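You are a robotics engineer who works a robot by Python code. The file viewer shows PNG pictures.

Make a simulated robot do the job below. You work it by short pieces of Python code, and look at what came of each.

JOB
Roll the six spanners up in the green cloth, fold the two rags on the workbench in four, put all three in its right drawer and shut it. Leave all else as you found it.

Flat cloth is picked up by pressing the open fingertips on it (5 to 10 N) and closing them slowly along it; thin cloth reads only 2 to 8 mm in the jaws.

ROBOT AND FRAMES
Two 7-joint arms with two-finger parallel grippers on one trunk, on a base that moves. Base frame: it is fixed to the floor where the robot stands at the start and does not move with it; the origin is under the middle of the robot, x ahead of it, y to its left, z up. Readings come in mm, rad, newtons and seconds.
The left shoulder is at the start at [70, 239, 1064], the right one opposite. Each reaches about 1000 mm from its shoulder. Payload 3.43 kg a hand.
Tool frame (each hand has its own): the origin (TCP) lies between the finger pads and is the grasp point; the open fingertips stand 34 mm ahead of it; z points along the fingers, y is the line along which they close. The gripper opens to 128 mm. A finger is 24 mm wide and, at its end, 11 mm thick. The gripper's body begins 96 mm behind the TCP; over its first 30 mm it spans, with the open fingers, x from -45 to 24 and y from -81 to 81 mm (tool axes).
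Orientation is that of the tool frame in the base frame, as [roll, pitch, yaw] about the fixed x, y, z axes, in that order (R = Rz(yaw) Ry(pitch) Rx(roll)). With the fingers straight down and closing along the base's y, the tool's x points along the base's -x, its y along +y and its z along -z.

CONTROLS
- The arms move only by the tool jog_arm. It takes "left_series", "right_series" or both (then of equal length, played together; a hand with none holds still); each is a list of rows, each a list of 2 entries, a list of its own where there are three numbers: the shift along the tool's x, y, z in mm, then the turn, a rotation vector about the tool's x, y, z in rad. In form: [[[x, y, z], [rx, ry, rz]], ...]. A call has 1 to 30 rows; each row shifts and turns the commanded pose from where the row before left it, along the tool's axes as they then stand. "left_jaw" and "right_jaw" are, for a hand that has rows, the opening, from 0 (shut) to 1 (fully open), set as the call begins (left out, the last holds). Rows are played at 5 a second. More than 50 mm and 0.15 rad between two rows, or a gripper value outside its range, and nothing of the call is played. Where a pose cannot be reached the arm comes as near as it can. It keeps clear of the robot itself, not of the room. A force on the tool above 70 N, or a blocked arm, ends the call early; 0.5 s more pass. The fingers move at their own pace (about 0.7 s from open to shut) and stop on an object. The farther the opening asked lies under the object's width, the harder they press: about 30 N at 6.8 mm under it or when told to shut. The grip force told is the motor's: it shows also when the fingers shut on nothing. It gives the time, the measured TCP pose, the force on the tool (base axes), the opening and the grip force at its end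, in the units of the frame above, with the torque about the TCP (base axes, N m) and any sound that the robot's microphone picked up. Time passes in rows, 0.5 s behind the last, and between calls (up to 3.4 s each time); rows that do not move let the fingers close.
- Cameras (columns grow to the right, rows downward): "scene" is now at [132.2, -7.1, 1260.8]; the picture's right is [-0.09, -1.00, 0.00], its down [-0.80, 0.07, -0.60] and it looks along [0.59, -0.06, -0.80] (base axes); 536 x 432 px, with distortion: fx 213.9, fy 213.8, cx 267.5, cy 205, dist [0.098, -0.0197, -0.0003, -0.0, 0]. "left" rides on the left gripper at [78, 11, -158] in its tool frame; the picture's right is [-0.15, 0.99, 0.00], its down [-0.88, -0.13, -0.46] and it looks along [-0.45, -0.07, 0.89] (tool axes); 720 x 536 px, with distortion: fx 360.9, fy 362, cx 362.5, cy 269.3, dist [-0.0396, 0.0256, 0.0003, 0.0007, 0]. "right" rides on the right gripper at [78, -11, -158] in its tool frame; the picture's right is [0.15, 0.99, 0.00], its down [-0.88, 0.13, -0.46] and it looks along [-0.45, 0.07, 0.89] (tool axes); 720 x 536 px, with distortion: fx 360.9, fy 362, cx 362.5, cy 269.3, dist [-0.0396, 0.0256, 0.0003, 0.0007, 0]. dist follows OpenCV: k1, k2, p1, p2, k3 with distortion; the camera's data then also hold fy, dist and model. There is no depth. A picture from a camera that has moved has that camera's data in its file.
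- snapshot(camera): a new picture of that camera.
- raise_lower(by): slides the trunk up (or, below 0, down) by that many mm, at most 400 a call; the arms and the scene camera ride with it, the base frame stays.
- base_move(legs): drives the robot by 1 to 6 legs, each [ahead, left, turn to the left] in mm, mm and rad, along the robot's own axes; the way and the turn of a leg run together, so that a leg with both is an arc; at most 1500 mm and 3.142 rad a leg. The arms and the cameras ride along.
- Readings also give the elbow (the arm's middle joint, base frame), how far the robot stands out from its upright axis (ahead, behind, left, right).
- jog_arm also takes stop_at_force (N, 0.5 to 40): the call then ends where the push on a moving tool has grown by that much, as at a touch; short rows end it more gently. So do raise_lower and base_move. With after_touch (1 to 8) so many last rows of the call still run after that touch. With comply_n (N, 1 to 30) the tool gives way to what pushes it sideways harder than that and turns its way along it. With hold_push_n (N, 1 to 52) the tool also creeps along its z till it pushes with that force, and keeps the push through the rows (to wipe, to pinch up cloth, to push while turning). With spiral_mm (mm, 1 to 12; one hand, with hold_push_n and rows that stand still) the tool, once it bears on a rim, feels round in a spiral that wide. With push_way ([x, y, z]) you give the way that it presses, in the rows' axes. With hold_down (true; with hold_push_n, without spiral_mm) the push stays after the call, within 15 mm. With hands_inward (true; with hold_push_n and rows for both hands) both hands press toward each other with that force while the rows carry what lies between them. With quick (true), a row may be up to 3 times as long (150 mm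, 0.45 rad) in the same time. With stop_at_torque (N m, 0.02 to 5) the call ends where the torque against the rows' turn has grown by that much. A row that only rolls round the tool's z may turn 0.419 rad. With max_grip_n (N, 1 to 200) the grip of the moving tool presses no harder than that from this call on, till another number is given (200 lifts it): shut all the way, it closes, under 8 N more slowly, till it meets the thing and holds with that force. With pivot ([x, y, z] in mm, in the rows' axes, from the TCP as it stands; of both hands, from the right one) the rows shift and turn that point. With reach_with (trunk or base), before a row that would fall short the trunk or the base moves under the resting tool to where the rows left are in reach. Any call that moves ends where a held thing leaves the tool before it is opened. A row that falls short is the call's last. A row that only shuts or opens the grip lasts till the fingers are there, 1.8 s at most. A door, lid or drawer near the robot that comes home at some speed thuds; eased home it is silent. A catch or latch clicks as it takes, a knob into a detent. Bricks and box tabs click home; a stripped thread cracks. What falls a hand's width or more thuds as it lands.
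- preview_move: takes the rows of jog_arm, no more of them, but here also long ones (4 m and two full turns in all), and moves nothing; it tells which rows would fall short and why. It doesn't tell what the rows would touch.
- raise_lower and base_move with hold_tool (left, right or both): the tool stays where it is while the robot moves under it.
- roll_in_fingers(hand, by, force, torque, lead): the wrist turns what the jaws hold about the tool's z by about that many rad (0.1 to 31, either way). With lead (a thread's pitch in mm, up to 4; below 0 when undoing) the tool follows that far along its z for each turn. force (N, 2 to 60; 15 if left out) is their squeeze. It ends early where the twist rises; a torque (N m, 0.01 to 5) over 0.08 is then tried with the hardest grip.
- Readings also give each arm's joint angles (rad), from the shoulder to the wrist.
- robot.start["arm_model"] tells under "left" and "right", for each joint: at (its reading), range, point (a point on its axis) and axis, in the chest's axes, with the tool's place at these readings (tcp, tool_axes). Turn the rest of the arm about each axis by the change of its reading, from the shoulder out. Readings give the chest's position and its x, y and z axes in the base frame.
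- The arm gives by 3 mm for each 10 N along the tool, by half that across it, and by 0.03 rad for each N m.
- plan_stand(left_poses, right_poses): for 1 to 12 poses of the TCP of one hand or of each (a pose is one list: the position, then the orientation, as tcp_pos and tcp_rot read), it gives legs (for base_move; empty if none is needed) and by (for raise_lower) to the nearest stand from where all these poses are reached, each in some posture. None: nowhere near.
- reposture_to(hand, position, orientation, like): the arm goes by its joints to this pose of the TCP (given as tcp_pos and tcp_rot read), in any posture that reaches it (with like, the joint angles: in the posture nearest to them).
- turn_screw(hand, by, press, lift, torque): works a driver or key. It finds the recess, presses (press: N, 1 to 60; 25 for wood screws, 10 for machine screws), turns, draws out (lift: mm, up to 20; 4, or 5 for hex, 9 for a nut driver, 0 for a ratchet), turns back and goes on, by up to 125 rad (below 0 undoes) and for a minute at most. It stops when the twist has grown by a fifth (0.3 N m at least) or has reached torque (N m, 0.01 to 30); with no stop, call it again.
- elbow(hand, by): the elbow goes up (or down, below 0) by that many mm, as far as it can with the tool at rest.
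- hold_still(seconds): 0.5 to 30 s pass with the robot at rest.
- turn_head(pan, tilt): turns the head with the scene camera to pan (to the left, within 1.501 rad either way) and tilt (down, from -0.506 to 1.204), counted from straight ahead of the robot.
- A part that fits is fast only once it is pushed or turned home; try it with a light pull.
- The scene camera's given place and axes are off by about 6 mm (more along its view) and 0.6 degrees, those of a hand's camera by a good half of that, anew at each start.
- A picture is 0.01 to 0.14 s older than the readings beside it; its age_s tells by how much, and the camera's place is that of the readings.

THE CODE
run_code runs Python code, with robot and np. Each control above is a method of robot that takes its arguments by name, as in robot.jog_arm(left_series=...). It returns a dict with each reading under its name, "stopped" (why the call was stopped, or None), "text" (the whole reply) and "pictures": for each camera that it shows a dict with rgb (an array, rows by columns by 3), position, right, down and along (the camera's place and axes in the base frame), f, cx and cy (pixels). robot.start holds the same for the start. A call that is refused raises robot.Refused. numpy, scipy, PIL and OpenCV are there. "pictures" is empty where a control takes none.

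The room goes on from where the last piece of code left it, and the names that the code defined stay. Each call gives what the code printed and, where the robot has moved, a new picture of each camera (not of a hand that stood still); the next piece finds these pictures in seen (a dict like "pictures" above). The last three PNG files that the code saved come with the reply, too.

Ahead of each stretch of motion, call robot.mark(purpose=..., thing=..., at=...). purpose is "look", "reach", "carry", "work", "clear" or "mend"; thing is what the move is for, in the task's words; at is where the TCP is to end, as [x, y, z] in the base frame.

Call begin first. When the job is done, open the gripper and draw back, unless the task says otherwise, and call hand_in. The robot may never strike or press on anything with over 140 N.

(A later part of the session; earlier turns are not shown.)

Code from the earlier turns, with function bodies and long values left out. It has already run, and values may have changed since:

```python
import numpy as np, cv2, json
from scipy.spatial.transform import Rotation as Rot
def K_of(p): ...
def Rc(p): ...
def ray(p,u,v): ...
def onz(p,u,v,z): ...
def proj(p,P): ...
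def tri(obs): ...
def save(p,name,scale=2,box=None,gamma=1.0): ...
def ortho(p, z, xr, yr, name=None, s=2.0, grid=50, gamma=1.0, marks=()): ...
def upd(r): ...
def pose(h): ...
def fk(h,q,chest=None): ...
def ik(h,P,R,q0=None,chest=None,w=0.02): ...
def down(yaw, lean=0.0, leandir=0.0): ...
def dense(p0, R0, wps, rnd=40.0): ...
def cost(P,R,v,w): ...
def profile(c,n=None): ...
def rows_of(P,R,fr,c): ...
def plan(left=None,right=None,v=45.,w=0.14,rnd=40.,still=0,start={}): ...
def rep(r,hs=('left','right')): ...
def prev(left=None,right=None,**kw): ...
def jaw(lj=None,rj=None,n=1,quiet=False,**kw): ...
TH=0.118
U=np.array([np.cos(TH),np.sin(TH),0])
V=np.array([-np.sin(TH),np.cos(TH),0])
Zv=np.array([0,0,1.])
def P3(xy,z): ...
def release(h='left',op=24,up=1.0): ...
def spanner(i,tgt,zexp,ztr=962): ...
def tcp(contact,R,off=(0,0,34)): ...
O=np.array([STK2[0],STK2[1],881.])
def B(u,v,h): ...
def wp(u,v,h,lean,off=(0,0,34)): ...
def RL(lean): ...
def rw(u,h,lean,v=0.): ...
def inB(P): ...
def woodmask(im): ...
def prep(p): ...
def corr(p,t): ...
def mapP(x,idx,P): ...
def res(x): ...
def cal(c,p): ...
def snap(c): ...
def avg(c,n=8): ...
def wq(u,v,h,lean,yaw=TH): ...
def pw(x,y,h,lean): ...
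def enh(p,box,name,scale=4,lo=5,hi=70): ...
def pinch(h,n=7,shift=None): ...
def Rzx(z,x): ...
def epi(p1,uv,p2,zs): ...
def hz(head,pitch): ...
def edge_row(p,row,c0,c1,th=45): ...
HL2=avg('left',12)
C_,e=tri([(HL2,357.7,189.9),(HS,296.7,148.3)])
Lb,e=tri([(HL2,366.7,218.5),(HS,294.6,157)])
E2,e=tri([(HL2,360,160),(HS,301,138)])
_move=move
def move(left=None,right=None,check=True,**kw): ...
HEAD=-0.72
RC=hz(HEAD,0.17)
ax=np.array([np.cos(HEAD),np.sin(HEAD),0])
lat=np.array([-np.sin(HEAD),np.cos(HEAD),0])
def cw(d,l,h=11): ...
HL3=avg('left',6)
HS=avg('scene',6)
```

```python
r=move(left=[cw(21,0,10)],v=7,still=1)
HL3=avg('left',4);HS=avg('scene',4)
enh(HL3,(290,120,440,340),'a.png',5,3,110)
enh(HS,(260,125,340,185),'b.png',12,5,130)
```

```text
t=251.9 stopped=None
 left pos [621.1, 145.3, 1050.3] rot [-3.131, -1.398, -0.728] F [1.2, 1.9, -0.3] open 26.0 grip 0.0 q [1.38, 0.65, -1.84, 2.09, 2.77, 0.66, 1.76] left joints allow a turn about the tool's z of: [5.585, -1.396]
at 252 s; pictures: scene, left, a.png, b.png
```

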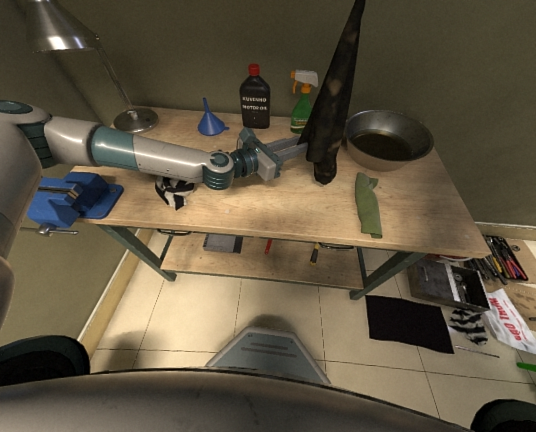

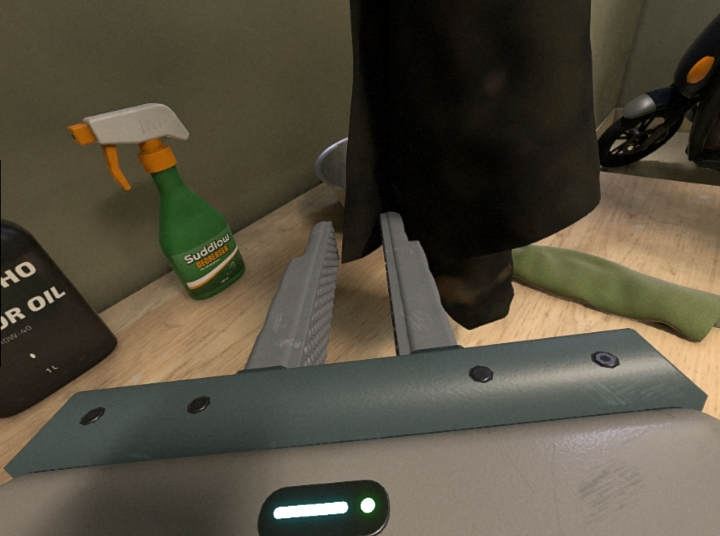

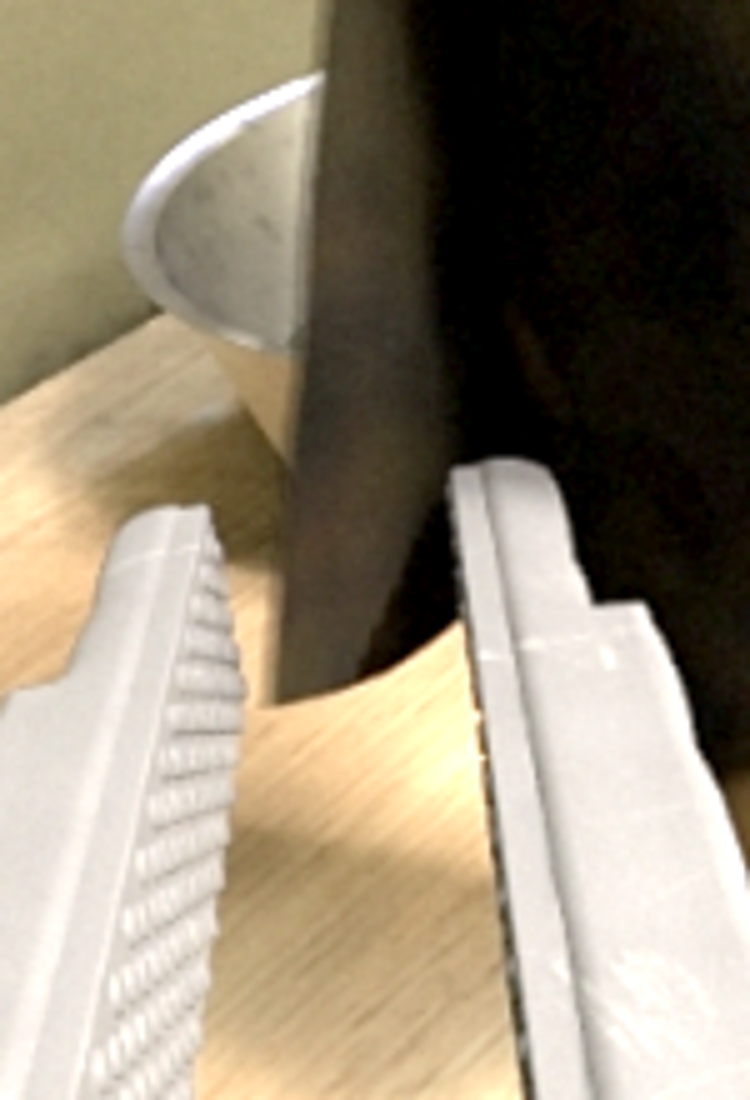

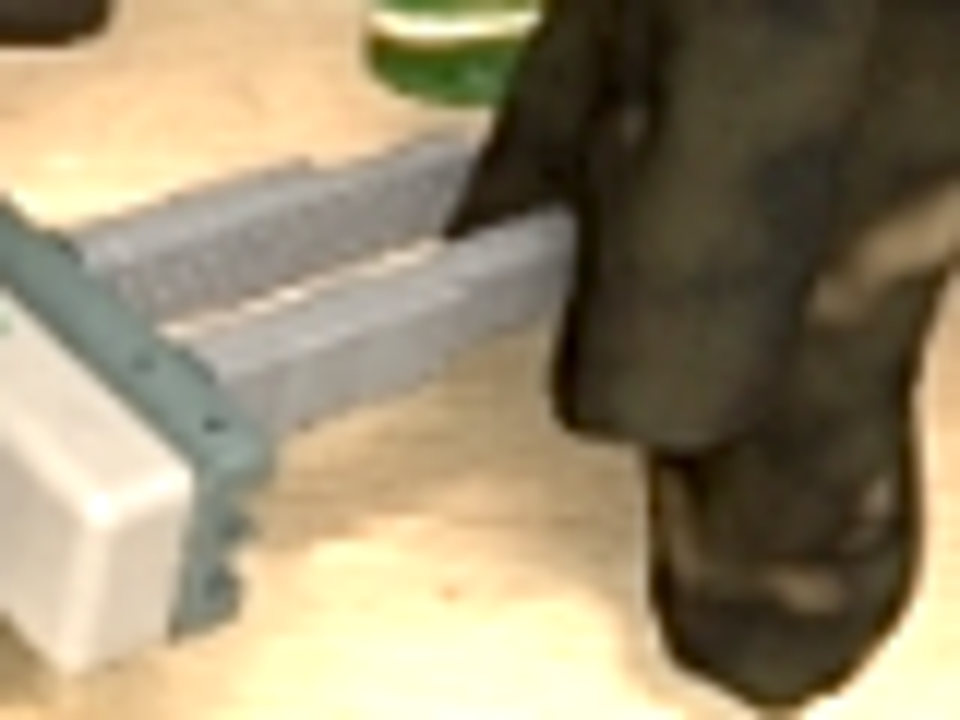

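```python
X,e=tri([(HL3,344,261),(HS,296.6,144.5)]);p,R=pose('left');print(R.inv().apply(X-p),e)
robot.mark(purpose='work',thing='grip the second corner of the dark rag',at=cw(25,2,10)[0].tolist())
r=move(left=[cw(26,2,10)],v=7,lj=0,still=3,max_grip_n=200)
HL3=avg('left',4);HS=avg('scene',4)
enh(HL3,(290,120,440,340),'a.png',5,3,110)
```

```text
[-9.31 -9.66 22.29] [0.38159426710585115, 0.38159426710560834]
t=253.4 stopped=None
 left pos [626.6, 143.6, 1050.3] rot [3.114, -1.403, -0.688] F [1.2, 1.6, 0.2] open 1.8 grip 29.8 q [1.38, 0.65, -1.83, 2.07, 2.76, 0.65, 1.77] left_mean force: [1.24, 1.54, -0.05] right_mean force: [0.25, 2.69, -0.91] left joints allow a turn about the tool's z of: [5.585, -1.396]
at 254 s; pictures: scene, left, a.png
```

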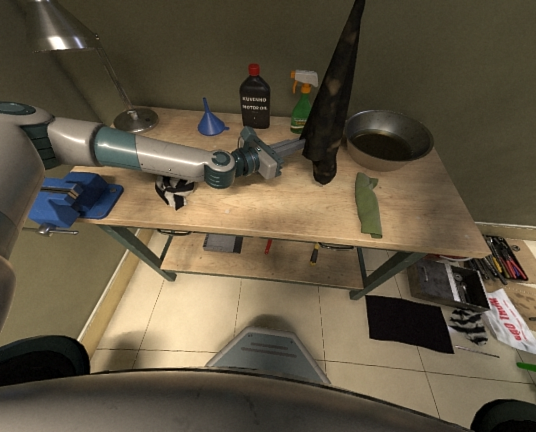

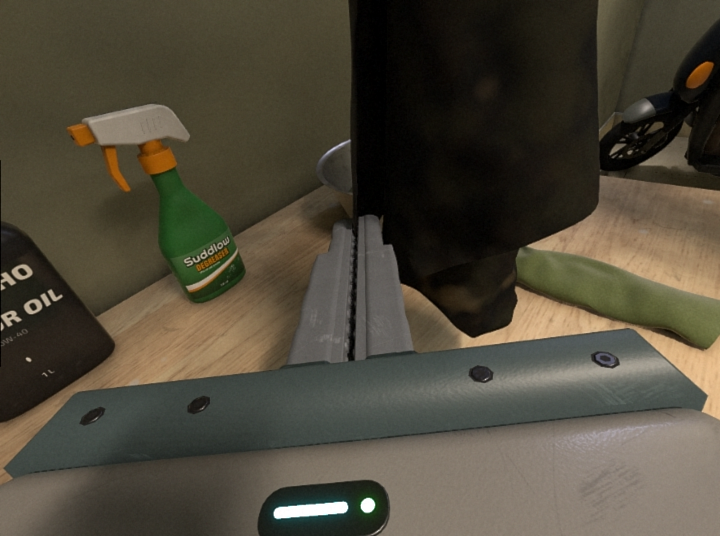

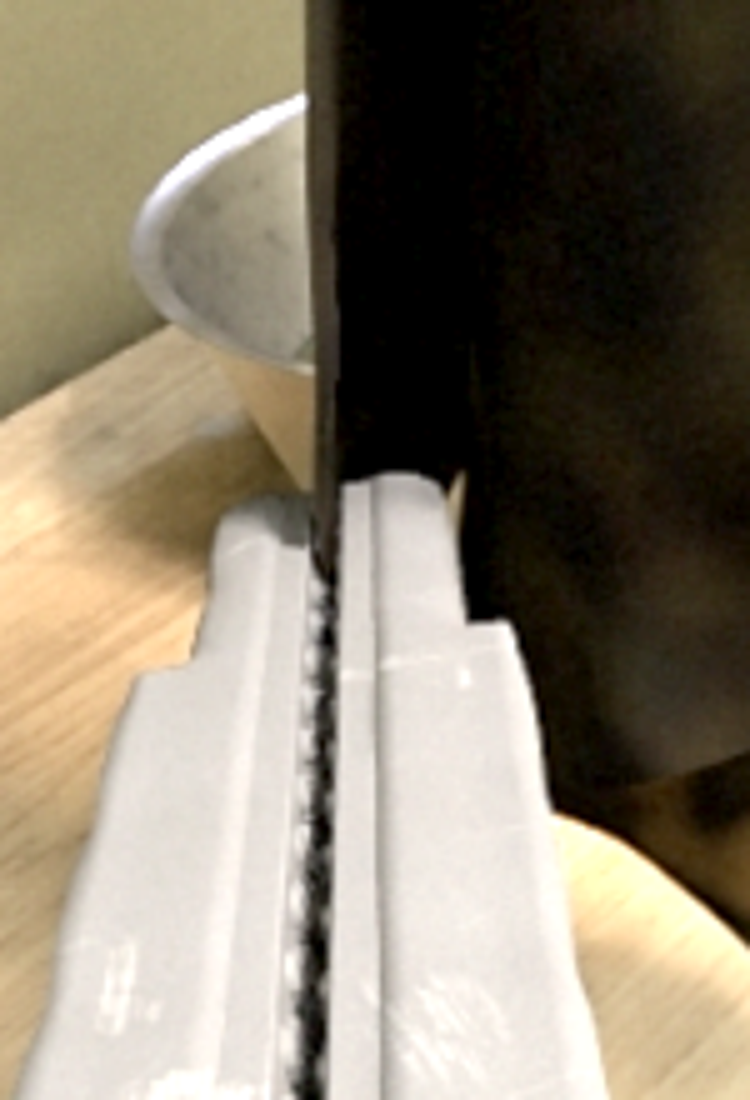

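```python
GR=np.array([-8,0,34.]);GL=np.array([8,0,30.])
def gp(h,off): p,R=pose(h);return p+R.apply(off)
print(gp('right',GR),gp('left',GL),np.linalg.norm(gp('right',GR)-gp('left',GL)))
def Lor(side,fwd=0.):
    # left hand leaning left by side, and away from the robot by fwd; pads facing +-U, camera toward the right
    R=Rzx(-V*np.sin(side)-Zv*np.cos(side),-V*np.cos(side)+Zv*np.sin(side))
    return Rot.from_rotvec(V*fwd)*R
def Ror(side,fwd=0.,yaw=TH-2.5):
    return Rot.from_rotvec(V*fwd)*down(yaw,side,TH-np.pi/2)
VC=-72
def two(u,h,L,fl=0.,fr=0.,sl=0.75,sr=0.35,vc=None,yaw=TH-2.5):
    vc=VC if vc is None else vc
    Rl=Lor(sl,fl);Rr=Ror(sr,fr,yaw)
    return (tcp(B(u,vc+L/2,h),Rl,GL),Rl),(tcp(B(u,vc-L/2,h),Rr,GR),Rr)
q=np.array([1.6,0.8,-1.8,1.9,1.6,-0.8,2.6])
for a in[(-60,310,300,-.2,-.2),(-150,230,300,-.2,-.2),(60,130,300,0,0),(-100,15,300,-.5,-.4)]:
    l,rr=two(*a);print(a,ik('left',*l,q0=q),ik('right',*rr),sep='\n   ')
l,rr=two(-60,310,295,-.2,-.2)
prev(left=[l],right=[rr])
```

```text
[ 624.95   73.84 1356.75] [ 649.95  123.34 1053.18] 308.5950456068258
(-60, 310, 300, -0.2, -0.2)
   (array([ 1.82,  1.11, -1.54,  2.13,  2.06, -1.  ,  2.47]), np.float64(0.00921738229394373), np.float64(6.182896633221594e-05))
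   (array([ 1.83,  0.85, -1.36,  2.1 , -1.3 ,  1.43,  0.63]), np.float64(0.023359026695308007), np.float64(0.00021542431785928794))
(-150, 230, 300, -0.2, -0.2)
   (array([ 1.75,  1.26, -1.66,  2.44,  1.84, -0.83,  2.61]), np.float64(0.010650633968289195), np.float64(2.2554910302313313e-05))
   (array([ 1.67,  0.94, -1.32,  2.45, -1.46,  1.37,  0.87]), np.float64(0.03390960881287542), np.float64(0.00029140595314752115))
(60, 130, 300, 0, 0)
   (array([ 1.45,  0.87, -1.56,  1.62,  2.11, -1.02,  2.13]), np.float64(0.013969905875046908), np.float64(0.00017439170656532427))
   (array([ 1.5 ,  0.69, -1.46,  1.63, -1.41,  1.36,  0.28]), np.float64(0.014902459503690619), np.float64(0.0001677846508010104))
(-100, 15, 300, -0.5, -0.4)
   (array([ 1.11,  1.18, -1.7 ,  2.28,  0.87, -0.42,  2.7 ]), np.float64(0.02751708037004247), np.float64(0.0003601584779219099))
   (array([ 0.82,  0.89, -1.11,  2.42, -2.3 ,  1.36,  0.65]), np.float64(0.03299744892821432), np.float64(0.0003650886741971872))
every row is in reach
at 254 s; pictures: scene
```

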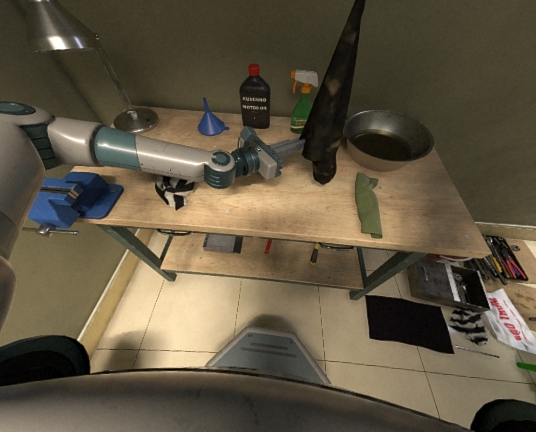

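```python
l,rr=two(-60,320,296,-.2,-.2)
robot.mark(purpose='work',thing='spread the dark rag between both hands',at=l[0].tolist())
r=move(left=[l],right=[rr],v=25,w=0.11,still=5)
HS=avg('scene',6);enh(HS,(150,30,400,240),'b.png',5,5,110)
```

```text
t=258.3 stopped=None
 left pos [479.1, 326.5, 1216.9] rot [-2.869, -0.731, -1.639] F [0.5, -0.1, -0.4] open 1.8 grip 30.2 q [2.31, 1.04, -2.14, 2.13, 2.31, -0.78, 2.27]
 right pos [520.3, -1.5, 1235.7] rot [-2.983, -0.365, 0.766] F [0.6, 1.9, -0.3] open 1.8 grip 8.4 q [1.85, 0.84, -1.35, 2.1, -1.28, 1.45, 0.64] left_mean force: [0.27, -0.12, -0.39] right_mean force: [0.72, 1.92, -0.27] left joints allow a turn about the tool's z of: [5.585, -1.047] right joints allow a turn about the tool's z of: [2.443, -3.665]
at 258 s; pictures: scene, right, left, b.png
```

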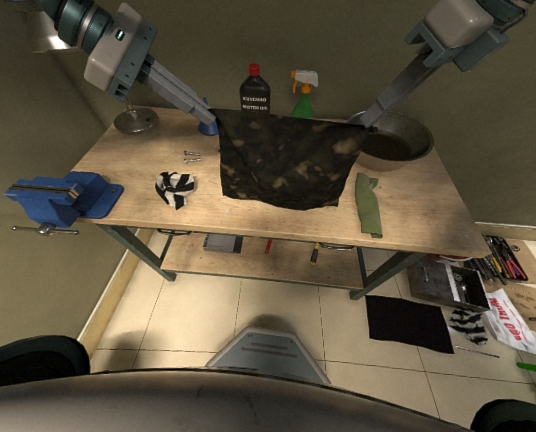

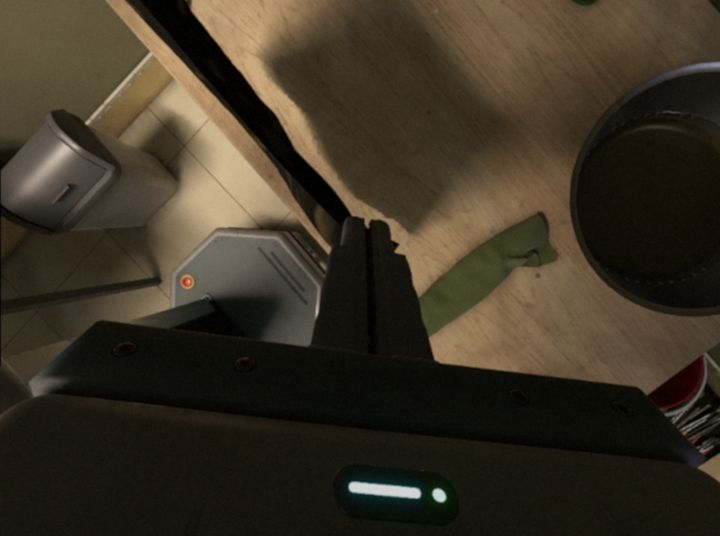

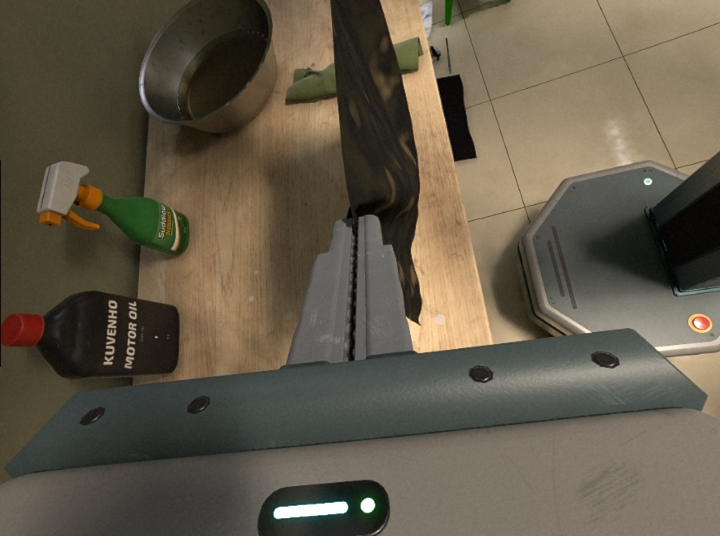

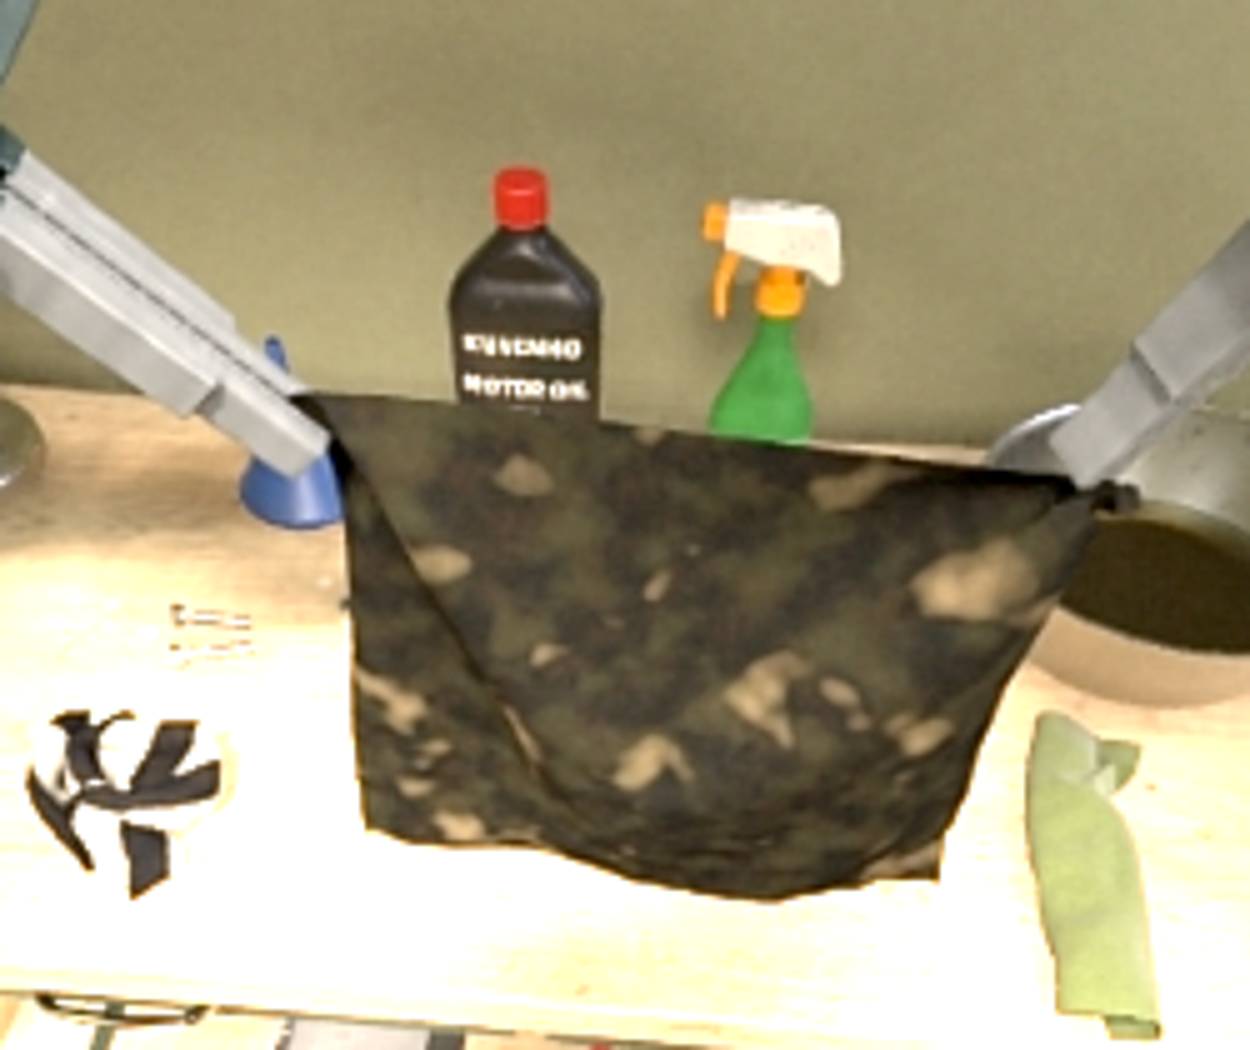

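```python
HS=avg('scene',6);HL=avg('left',6);HR=avg('right',6)
def onu(p,uv,u):
    d=ray(p,*uv);o=np.array(p['position']);t=(u-(o-O)@U)/(d@U);return inB(o+d*t)
enh(HS,(190,90,400,230),'b.png',6,5,110);enh(HL,(300,0,460,340),'a.png',3,3,110)
for uv in[(223,195.6),(338,205.6),(300,209.5),(300,117)]:print(uv,onu(HS,uv,-60))
X,e=tri([(HS,222.6,195.2),(HL,420,325)]);print(inB(X),e)
print(inB(gp('left',GL)),inB(gp('right',GR)))
```

```text
(223, 195.6) [-60.   103.5   60.06]
(338, 205.6) [ -60.   -234.8    59.88]
(300, 209.5) [ -60.   -130.94   23.39]
(300, 117) [-60.   -91.4  328.32]
[-52.51 108.05  51.72] [0.22400308025688923, 0.2240030802568286]
[-59.69  77.39 319.73] [ -60.3  -219.88  320.48]
at 260 s; pictures: b.png, a.png
```

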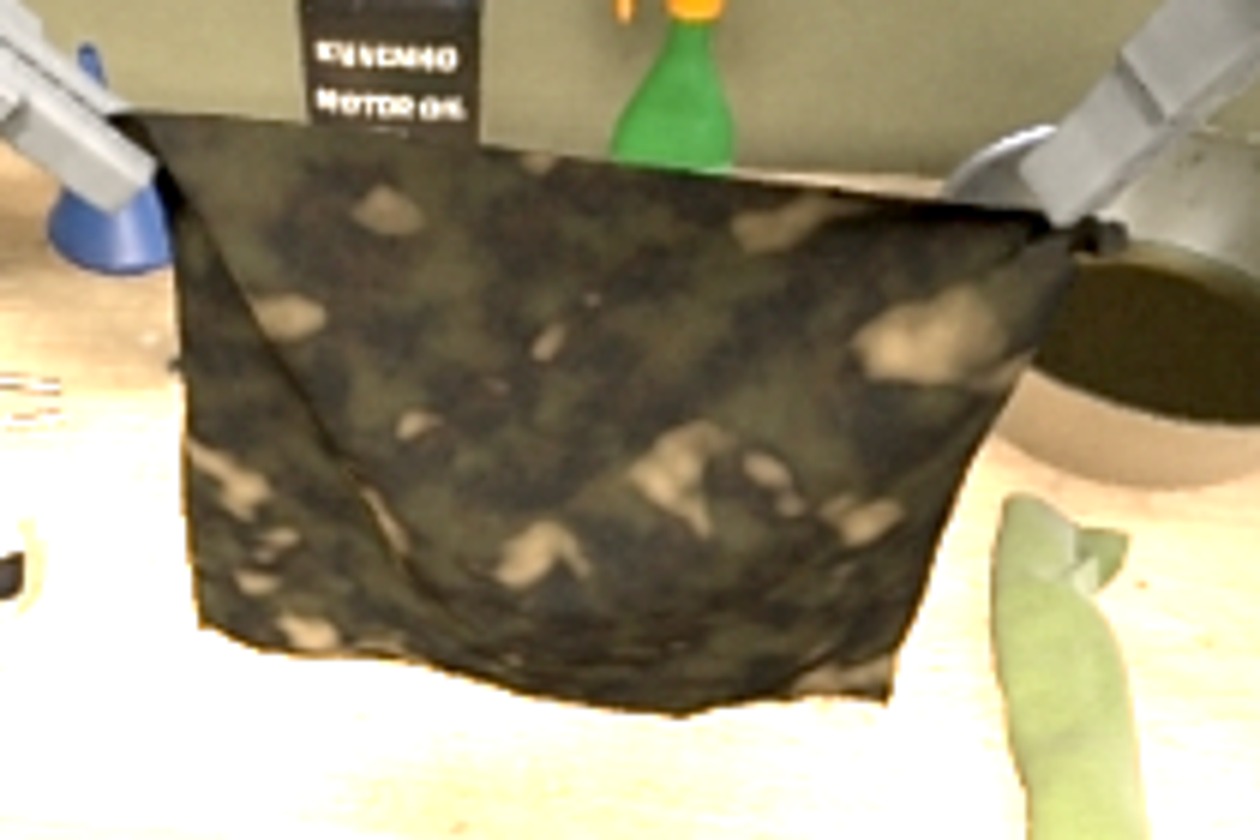

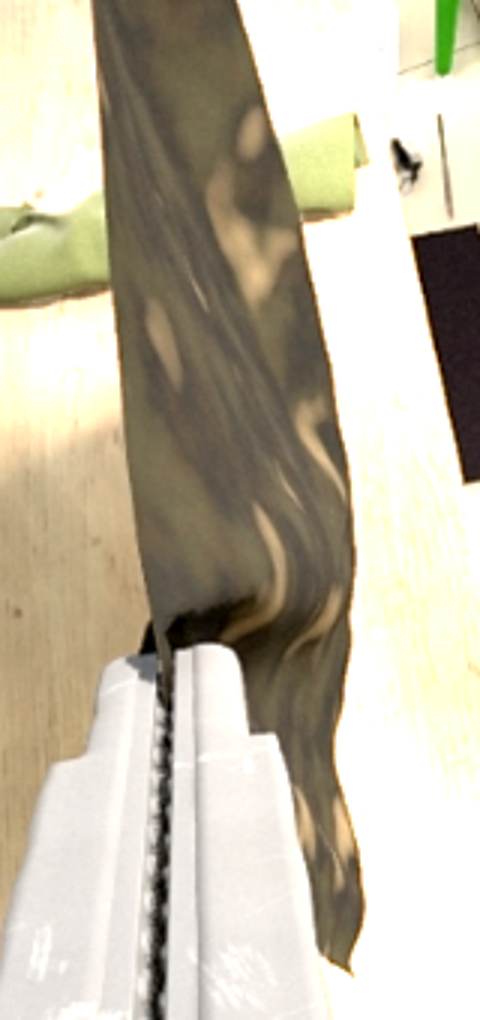

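```python
L_=306
seq=[two(-150,300,L_,-.2,-.2,sl=0.6),two(-155,215,L_,-.2,-.2,sl=0.5),two(-60,150,L_,-.1,-.1,sl=0.45),two(30,90,L_,0,0,sl=0.45),two(100,52,L_,0,0,sl=0.45),two(145,38,L_,0,0,sl=0.45)]
robot.mark(purpose='work',thing='lay the dark rag out flat',at=seq[-1][0][0].tolist())
r=move(left=[s[0] for s in seq],right=[s[1] for s in seq],v=20,w=0.1,rnd=40)
HS=avg('scene',8);ortho(HS,882,(400,760),(-100,400),'b.png',s=2.6,grid=20,gamma=0.55)
```

```text
t=266.3 stopped=None
 left pos [686.8, 348.1, 942.8] rot [3.14, -0.45, -1.454] F [-0.7, -0.5, -0.1] open 1.8 grip 30.5 q [1.63, 0.57, -2.0, 1.26, 2.17, -0.97, 2.02]
 right pos [731.4, 18.2, 952.2] rot [-2.857, -0.206, 0.728] F [0.6, 1.4, 0.2] open 1.8 grip 8.5 q [1.42, 0.54, -1.53, 1.24, -1.41, 1.27, 0.01] left joints allow a turn about the tool's z of: [5.061, -1.222] right joints allow a turn about the tool's z of: [2.967, -2.967]
at 266 s; pictures: scene, right, left, b.png
```

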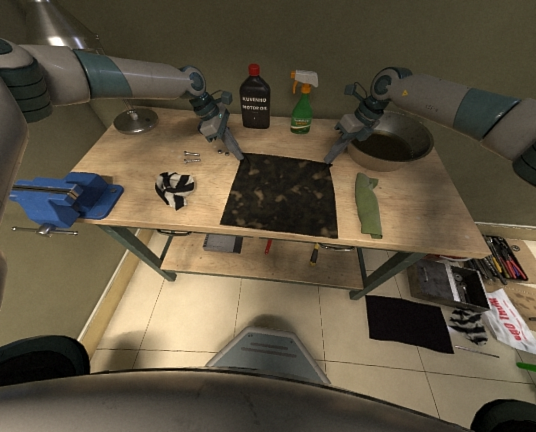

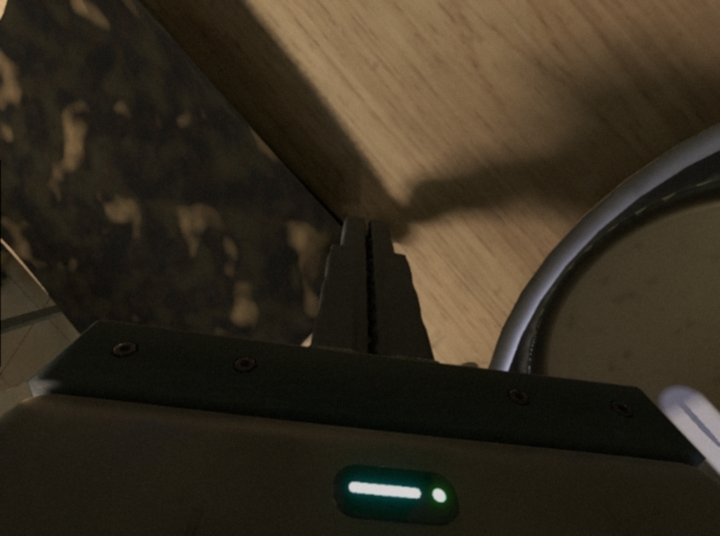

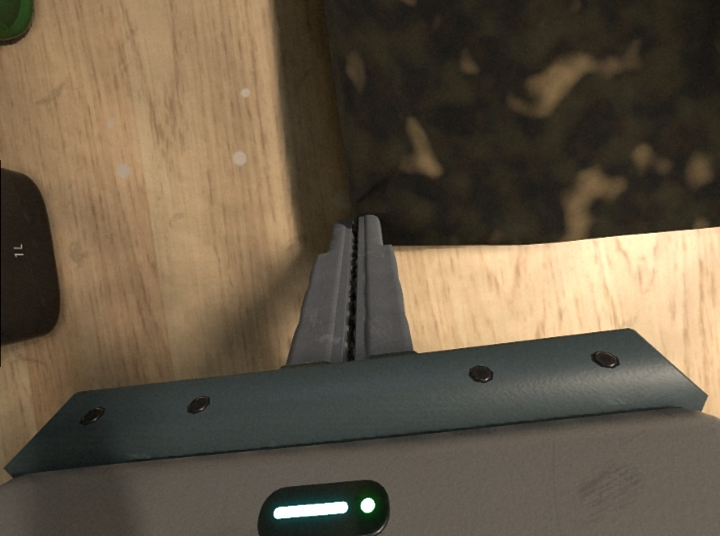

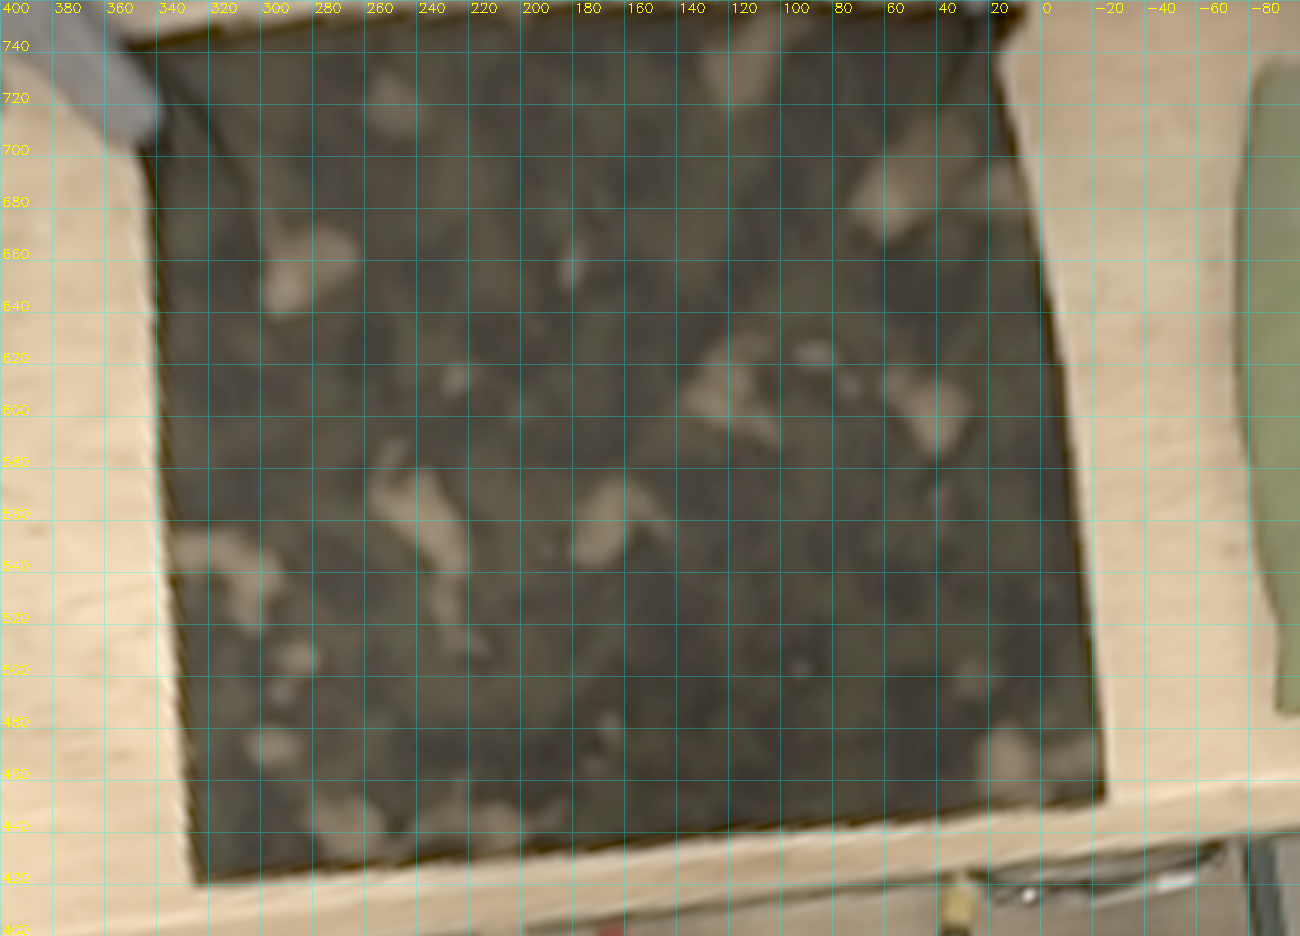

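```python
def two2(ul,vl,ur,vr,h,fl,fr,sl=0.45,sr=0.35,yaw=TH-2.5):
    Rl=Lor(sl,fl);Rr=Ror(sr,fr,yaw)
    return (tcp(B(ul,vl,h),Rl,GL),Rl),(tcp(B(ur,vr,h),Rr,GR),Rr)
seq=[two2(156,82,159,-224,52,0,0,sr=0.25),two2(125,84,123,-222,92,-.05,-.05),two2(40,88,34,-219,122,-.2,-.15),two2(-45,90,-55,-217,95,-.35,-.3),two2(-78,91,-90,-216,48,-.5,-.4)]
robot.mark(purpose='work',thing='fold the dark rag in half',at=seq[-1][0][0].tolist())
r=move(left=[s[0] for s in seq],right=[s[1] for s in seq],v=20,w=0.1,rnd=12,still=2)
HS=avg('scene',8);ortho(HS,882,(400,700),(-100,400),'b.png',s=2.6,grid=20,gamma=0.55)
```

```text
t=271.6 stopped=None
 left pos [451.6, 330.0, 948.4] rot [-2.592, -0.394, -1.684] F [0.2, 1.1, -0.2] open 1.8 grip 29.8 q [1.3, 1.1, -1.71, 2.43, 0.75, -0.89, 3.01]
 right pos [483.8, -1.6, 963.0] rot [-3.114, -0.525, 0.822] F [-0.3, 2.3, -0.4] open 1.8 grip 8.4 q [1.34, 0.93, -1.63, 2.43, -2.24, 1.14, 0.89] left_mean force: [0.42, 0.87, 0.03] right_mean force: [-0.27, 2.42, -0.2] left joints allow a turn about the tool's z of: [6.283, 0.0] right joints allow a turn about the tool's z of: [2.793, -4.538]
at 272 s; pictures: scene, right, left, b.png
```

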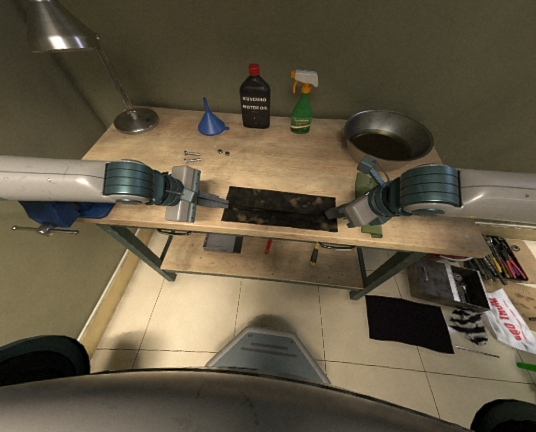

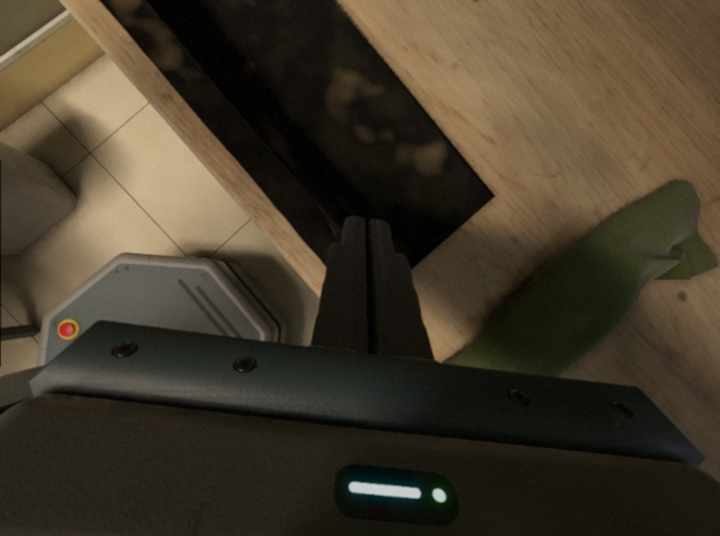

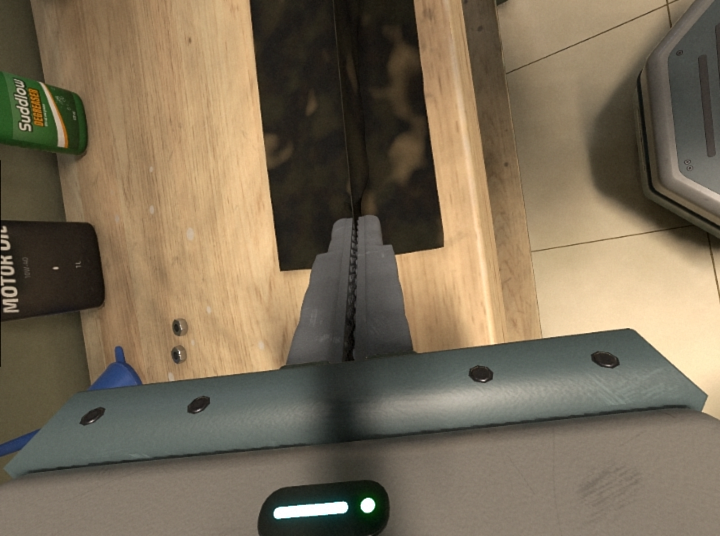

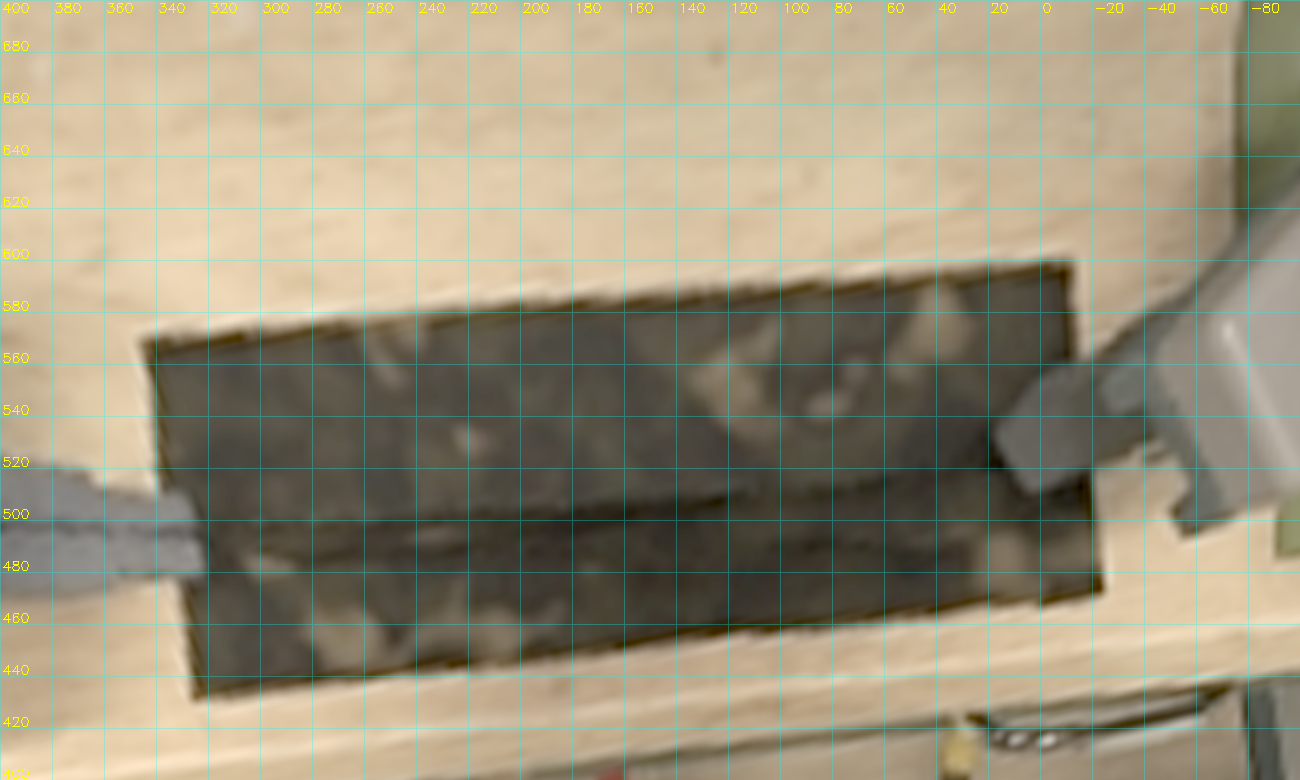

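```python
Rl=Rot.from_euler('z',-0.25)*Lor(0.5,-0.45);Rr=Ror(0.35,-0.4)
l=(tcp(B(-98,92,16),Rl,GL),Rl);rr=(tcp(B(-113,-216,7),Rr,GR),Rr)
for (P,R) in(l,rr):
    print([round(inB(P+R.apply([a,b,34]))[2],1) for a in(-12,12) for b in(-12,12)])
```

```text
[np.float64(9.4), np.float64(-1.0), np.float64(19.8), np.float64(9.3)]
[np.float64(5.2), np.float64(4.8), np.float64(17.3), np.float64(16.8)]
at 272 s; pictures: none, as the robot has not moved
```

```python
l=(tcp(B(-98,92,22),Rl,GL),Rl)
r=move(left=[l],right=[rr],v=12,w=0.08)
robot.mark(purpose='clear',thing='the dark rag',at=(l[0]+[0,0,90]).tolist())
r=move(left=[(l[0]+[0,0,3],Rl)],right=[(rr[0]+[0,0,3],Rr)],lj=16,rj=16,still=1,quiet=True)
r=move(left=[(l[0]-15*U+12*V+[0,0,22],Rl),(l[0]-10*U+[0,0,100],Rot.from_euler('z',-0.6)*Lor(0.3,-0.2))],right=[(rr[0]-12*U-8*V+[0,0,22],Rr),(rr[0]+20*U+[0,0,100],down(TH-1.9,0.15,TH-np.pi/2))],v=25,rnd=15)
HS=avg('scene',8);ortho(HS,884,(400,700),(-100,400),'b.png',s=2.6,grid=20,gamma=0.55)
HL=avg('left',8);HR=avg('right',8);enh(HL,(150,0,600,340),'a.png',2.5,3,100);enh(HR,(150,0,600,340),'c.png',2.5,3,70)
```

```text
t=273.3 stopped=None
 left pos [438.9, 333.2, 924.0] rot [-2.644, -0.445, -1.929] F [0.5, -0.1, 0.4] open 1.8 grip 29.8 q [1.31, 1.13, -1.75, 2.3, 1.12, -0.69, 2.47]
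 right pos [461.2, -4.7, 921.4] rot [-3.121, -0.525, 0.827] F [0.0, 2.3, 0.0] open 1.8 grip 9.0 q [1.22, 0.93, -1.66, 2.46, -2.4, 1.14, 0.93] left joints allow a turn about the tool's z of: [6.109, -0.524] right joints allow a turn about the tool's z of: [2.967, -4.538]
t=276.5 stopped=None
 left pos [428.7, 332.2, 1023.4] rot [-2.929, -0.295, -2.115] F [-0.3, -0.5, -0.3] open 15.8 grip 0.0 q [1.64, 1.0, -1.71, 2.26, 1.67, -1.14, 2.17]
 right pos [480.5, -2.2, 1021.8] rot [-3.095, -0.143, 1.356] F [0.6, 0.7, -0.8] open 15.6 grip 0.1 q [1.62, 0.77, -1.65, 2.21, -1.56, 1.36, 0.2] left joints allow a turn about the tool's z of: [5.061, -0.873] right joints allow a turn about the tool's z of: [2.793, -3.142]
at 277 s; pictures: scene, right, left, b.png, a.png, c.png
```

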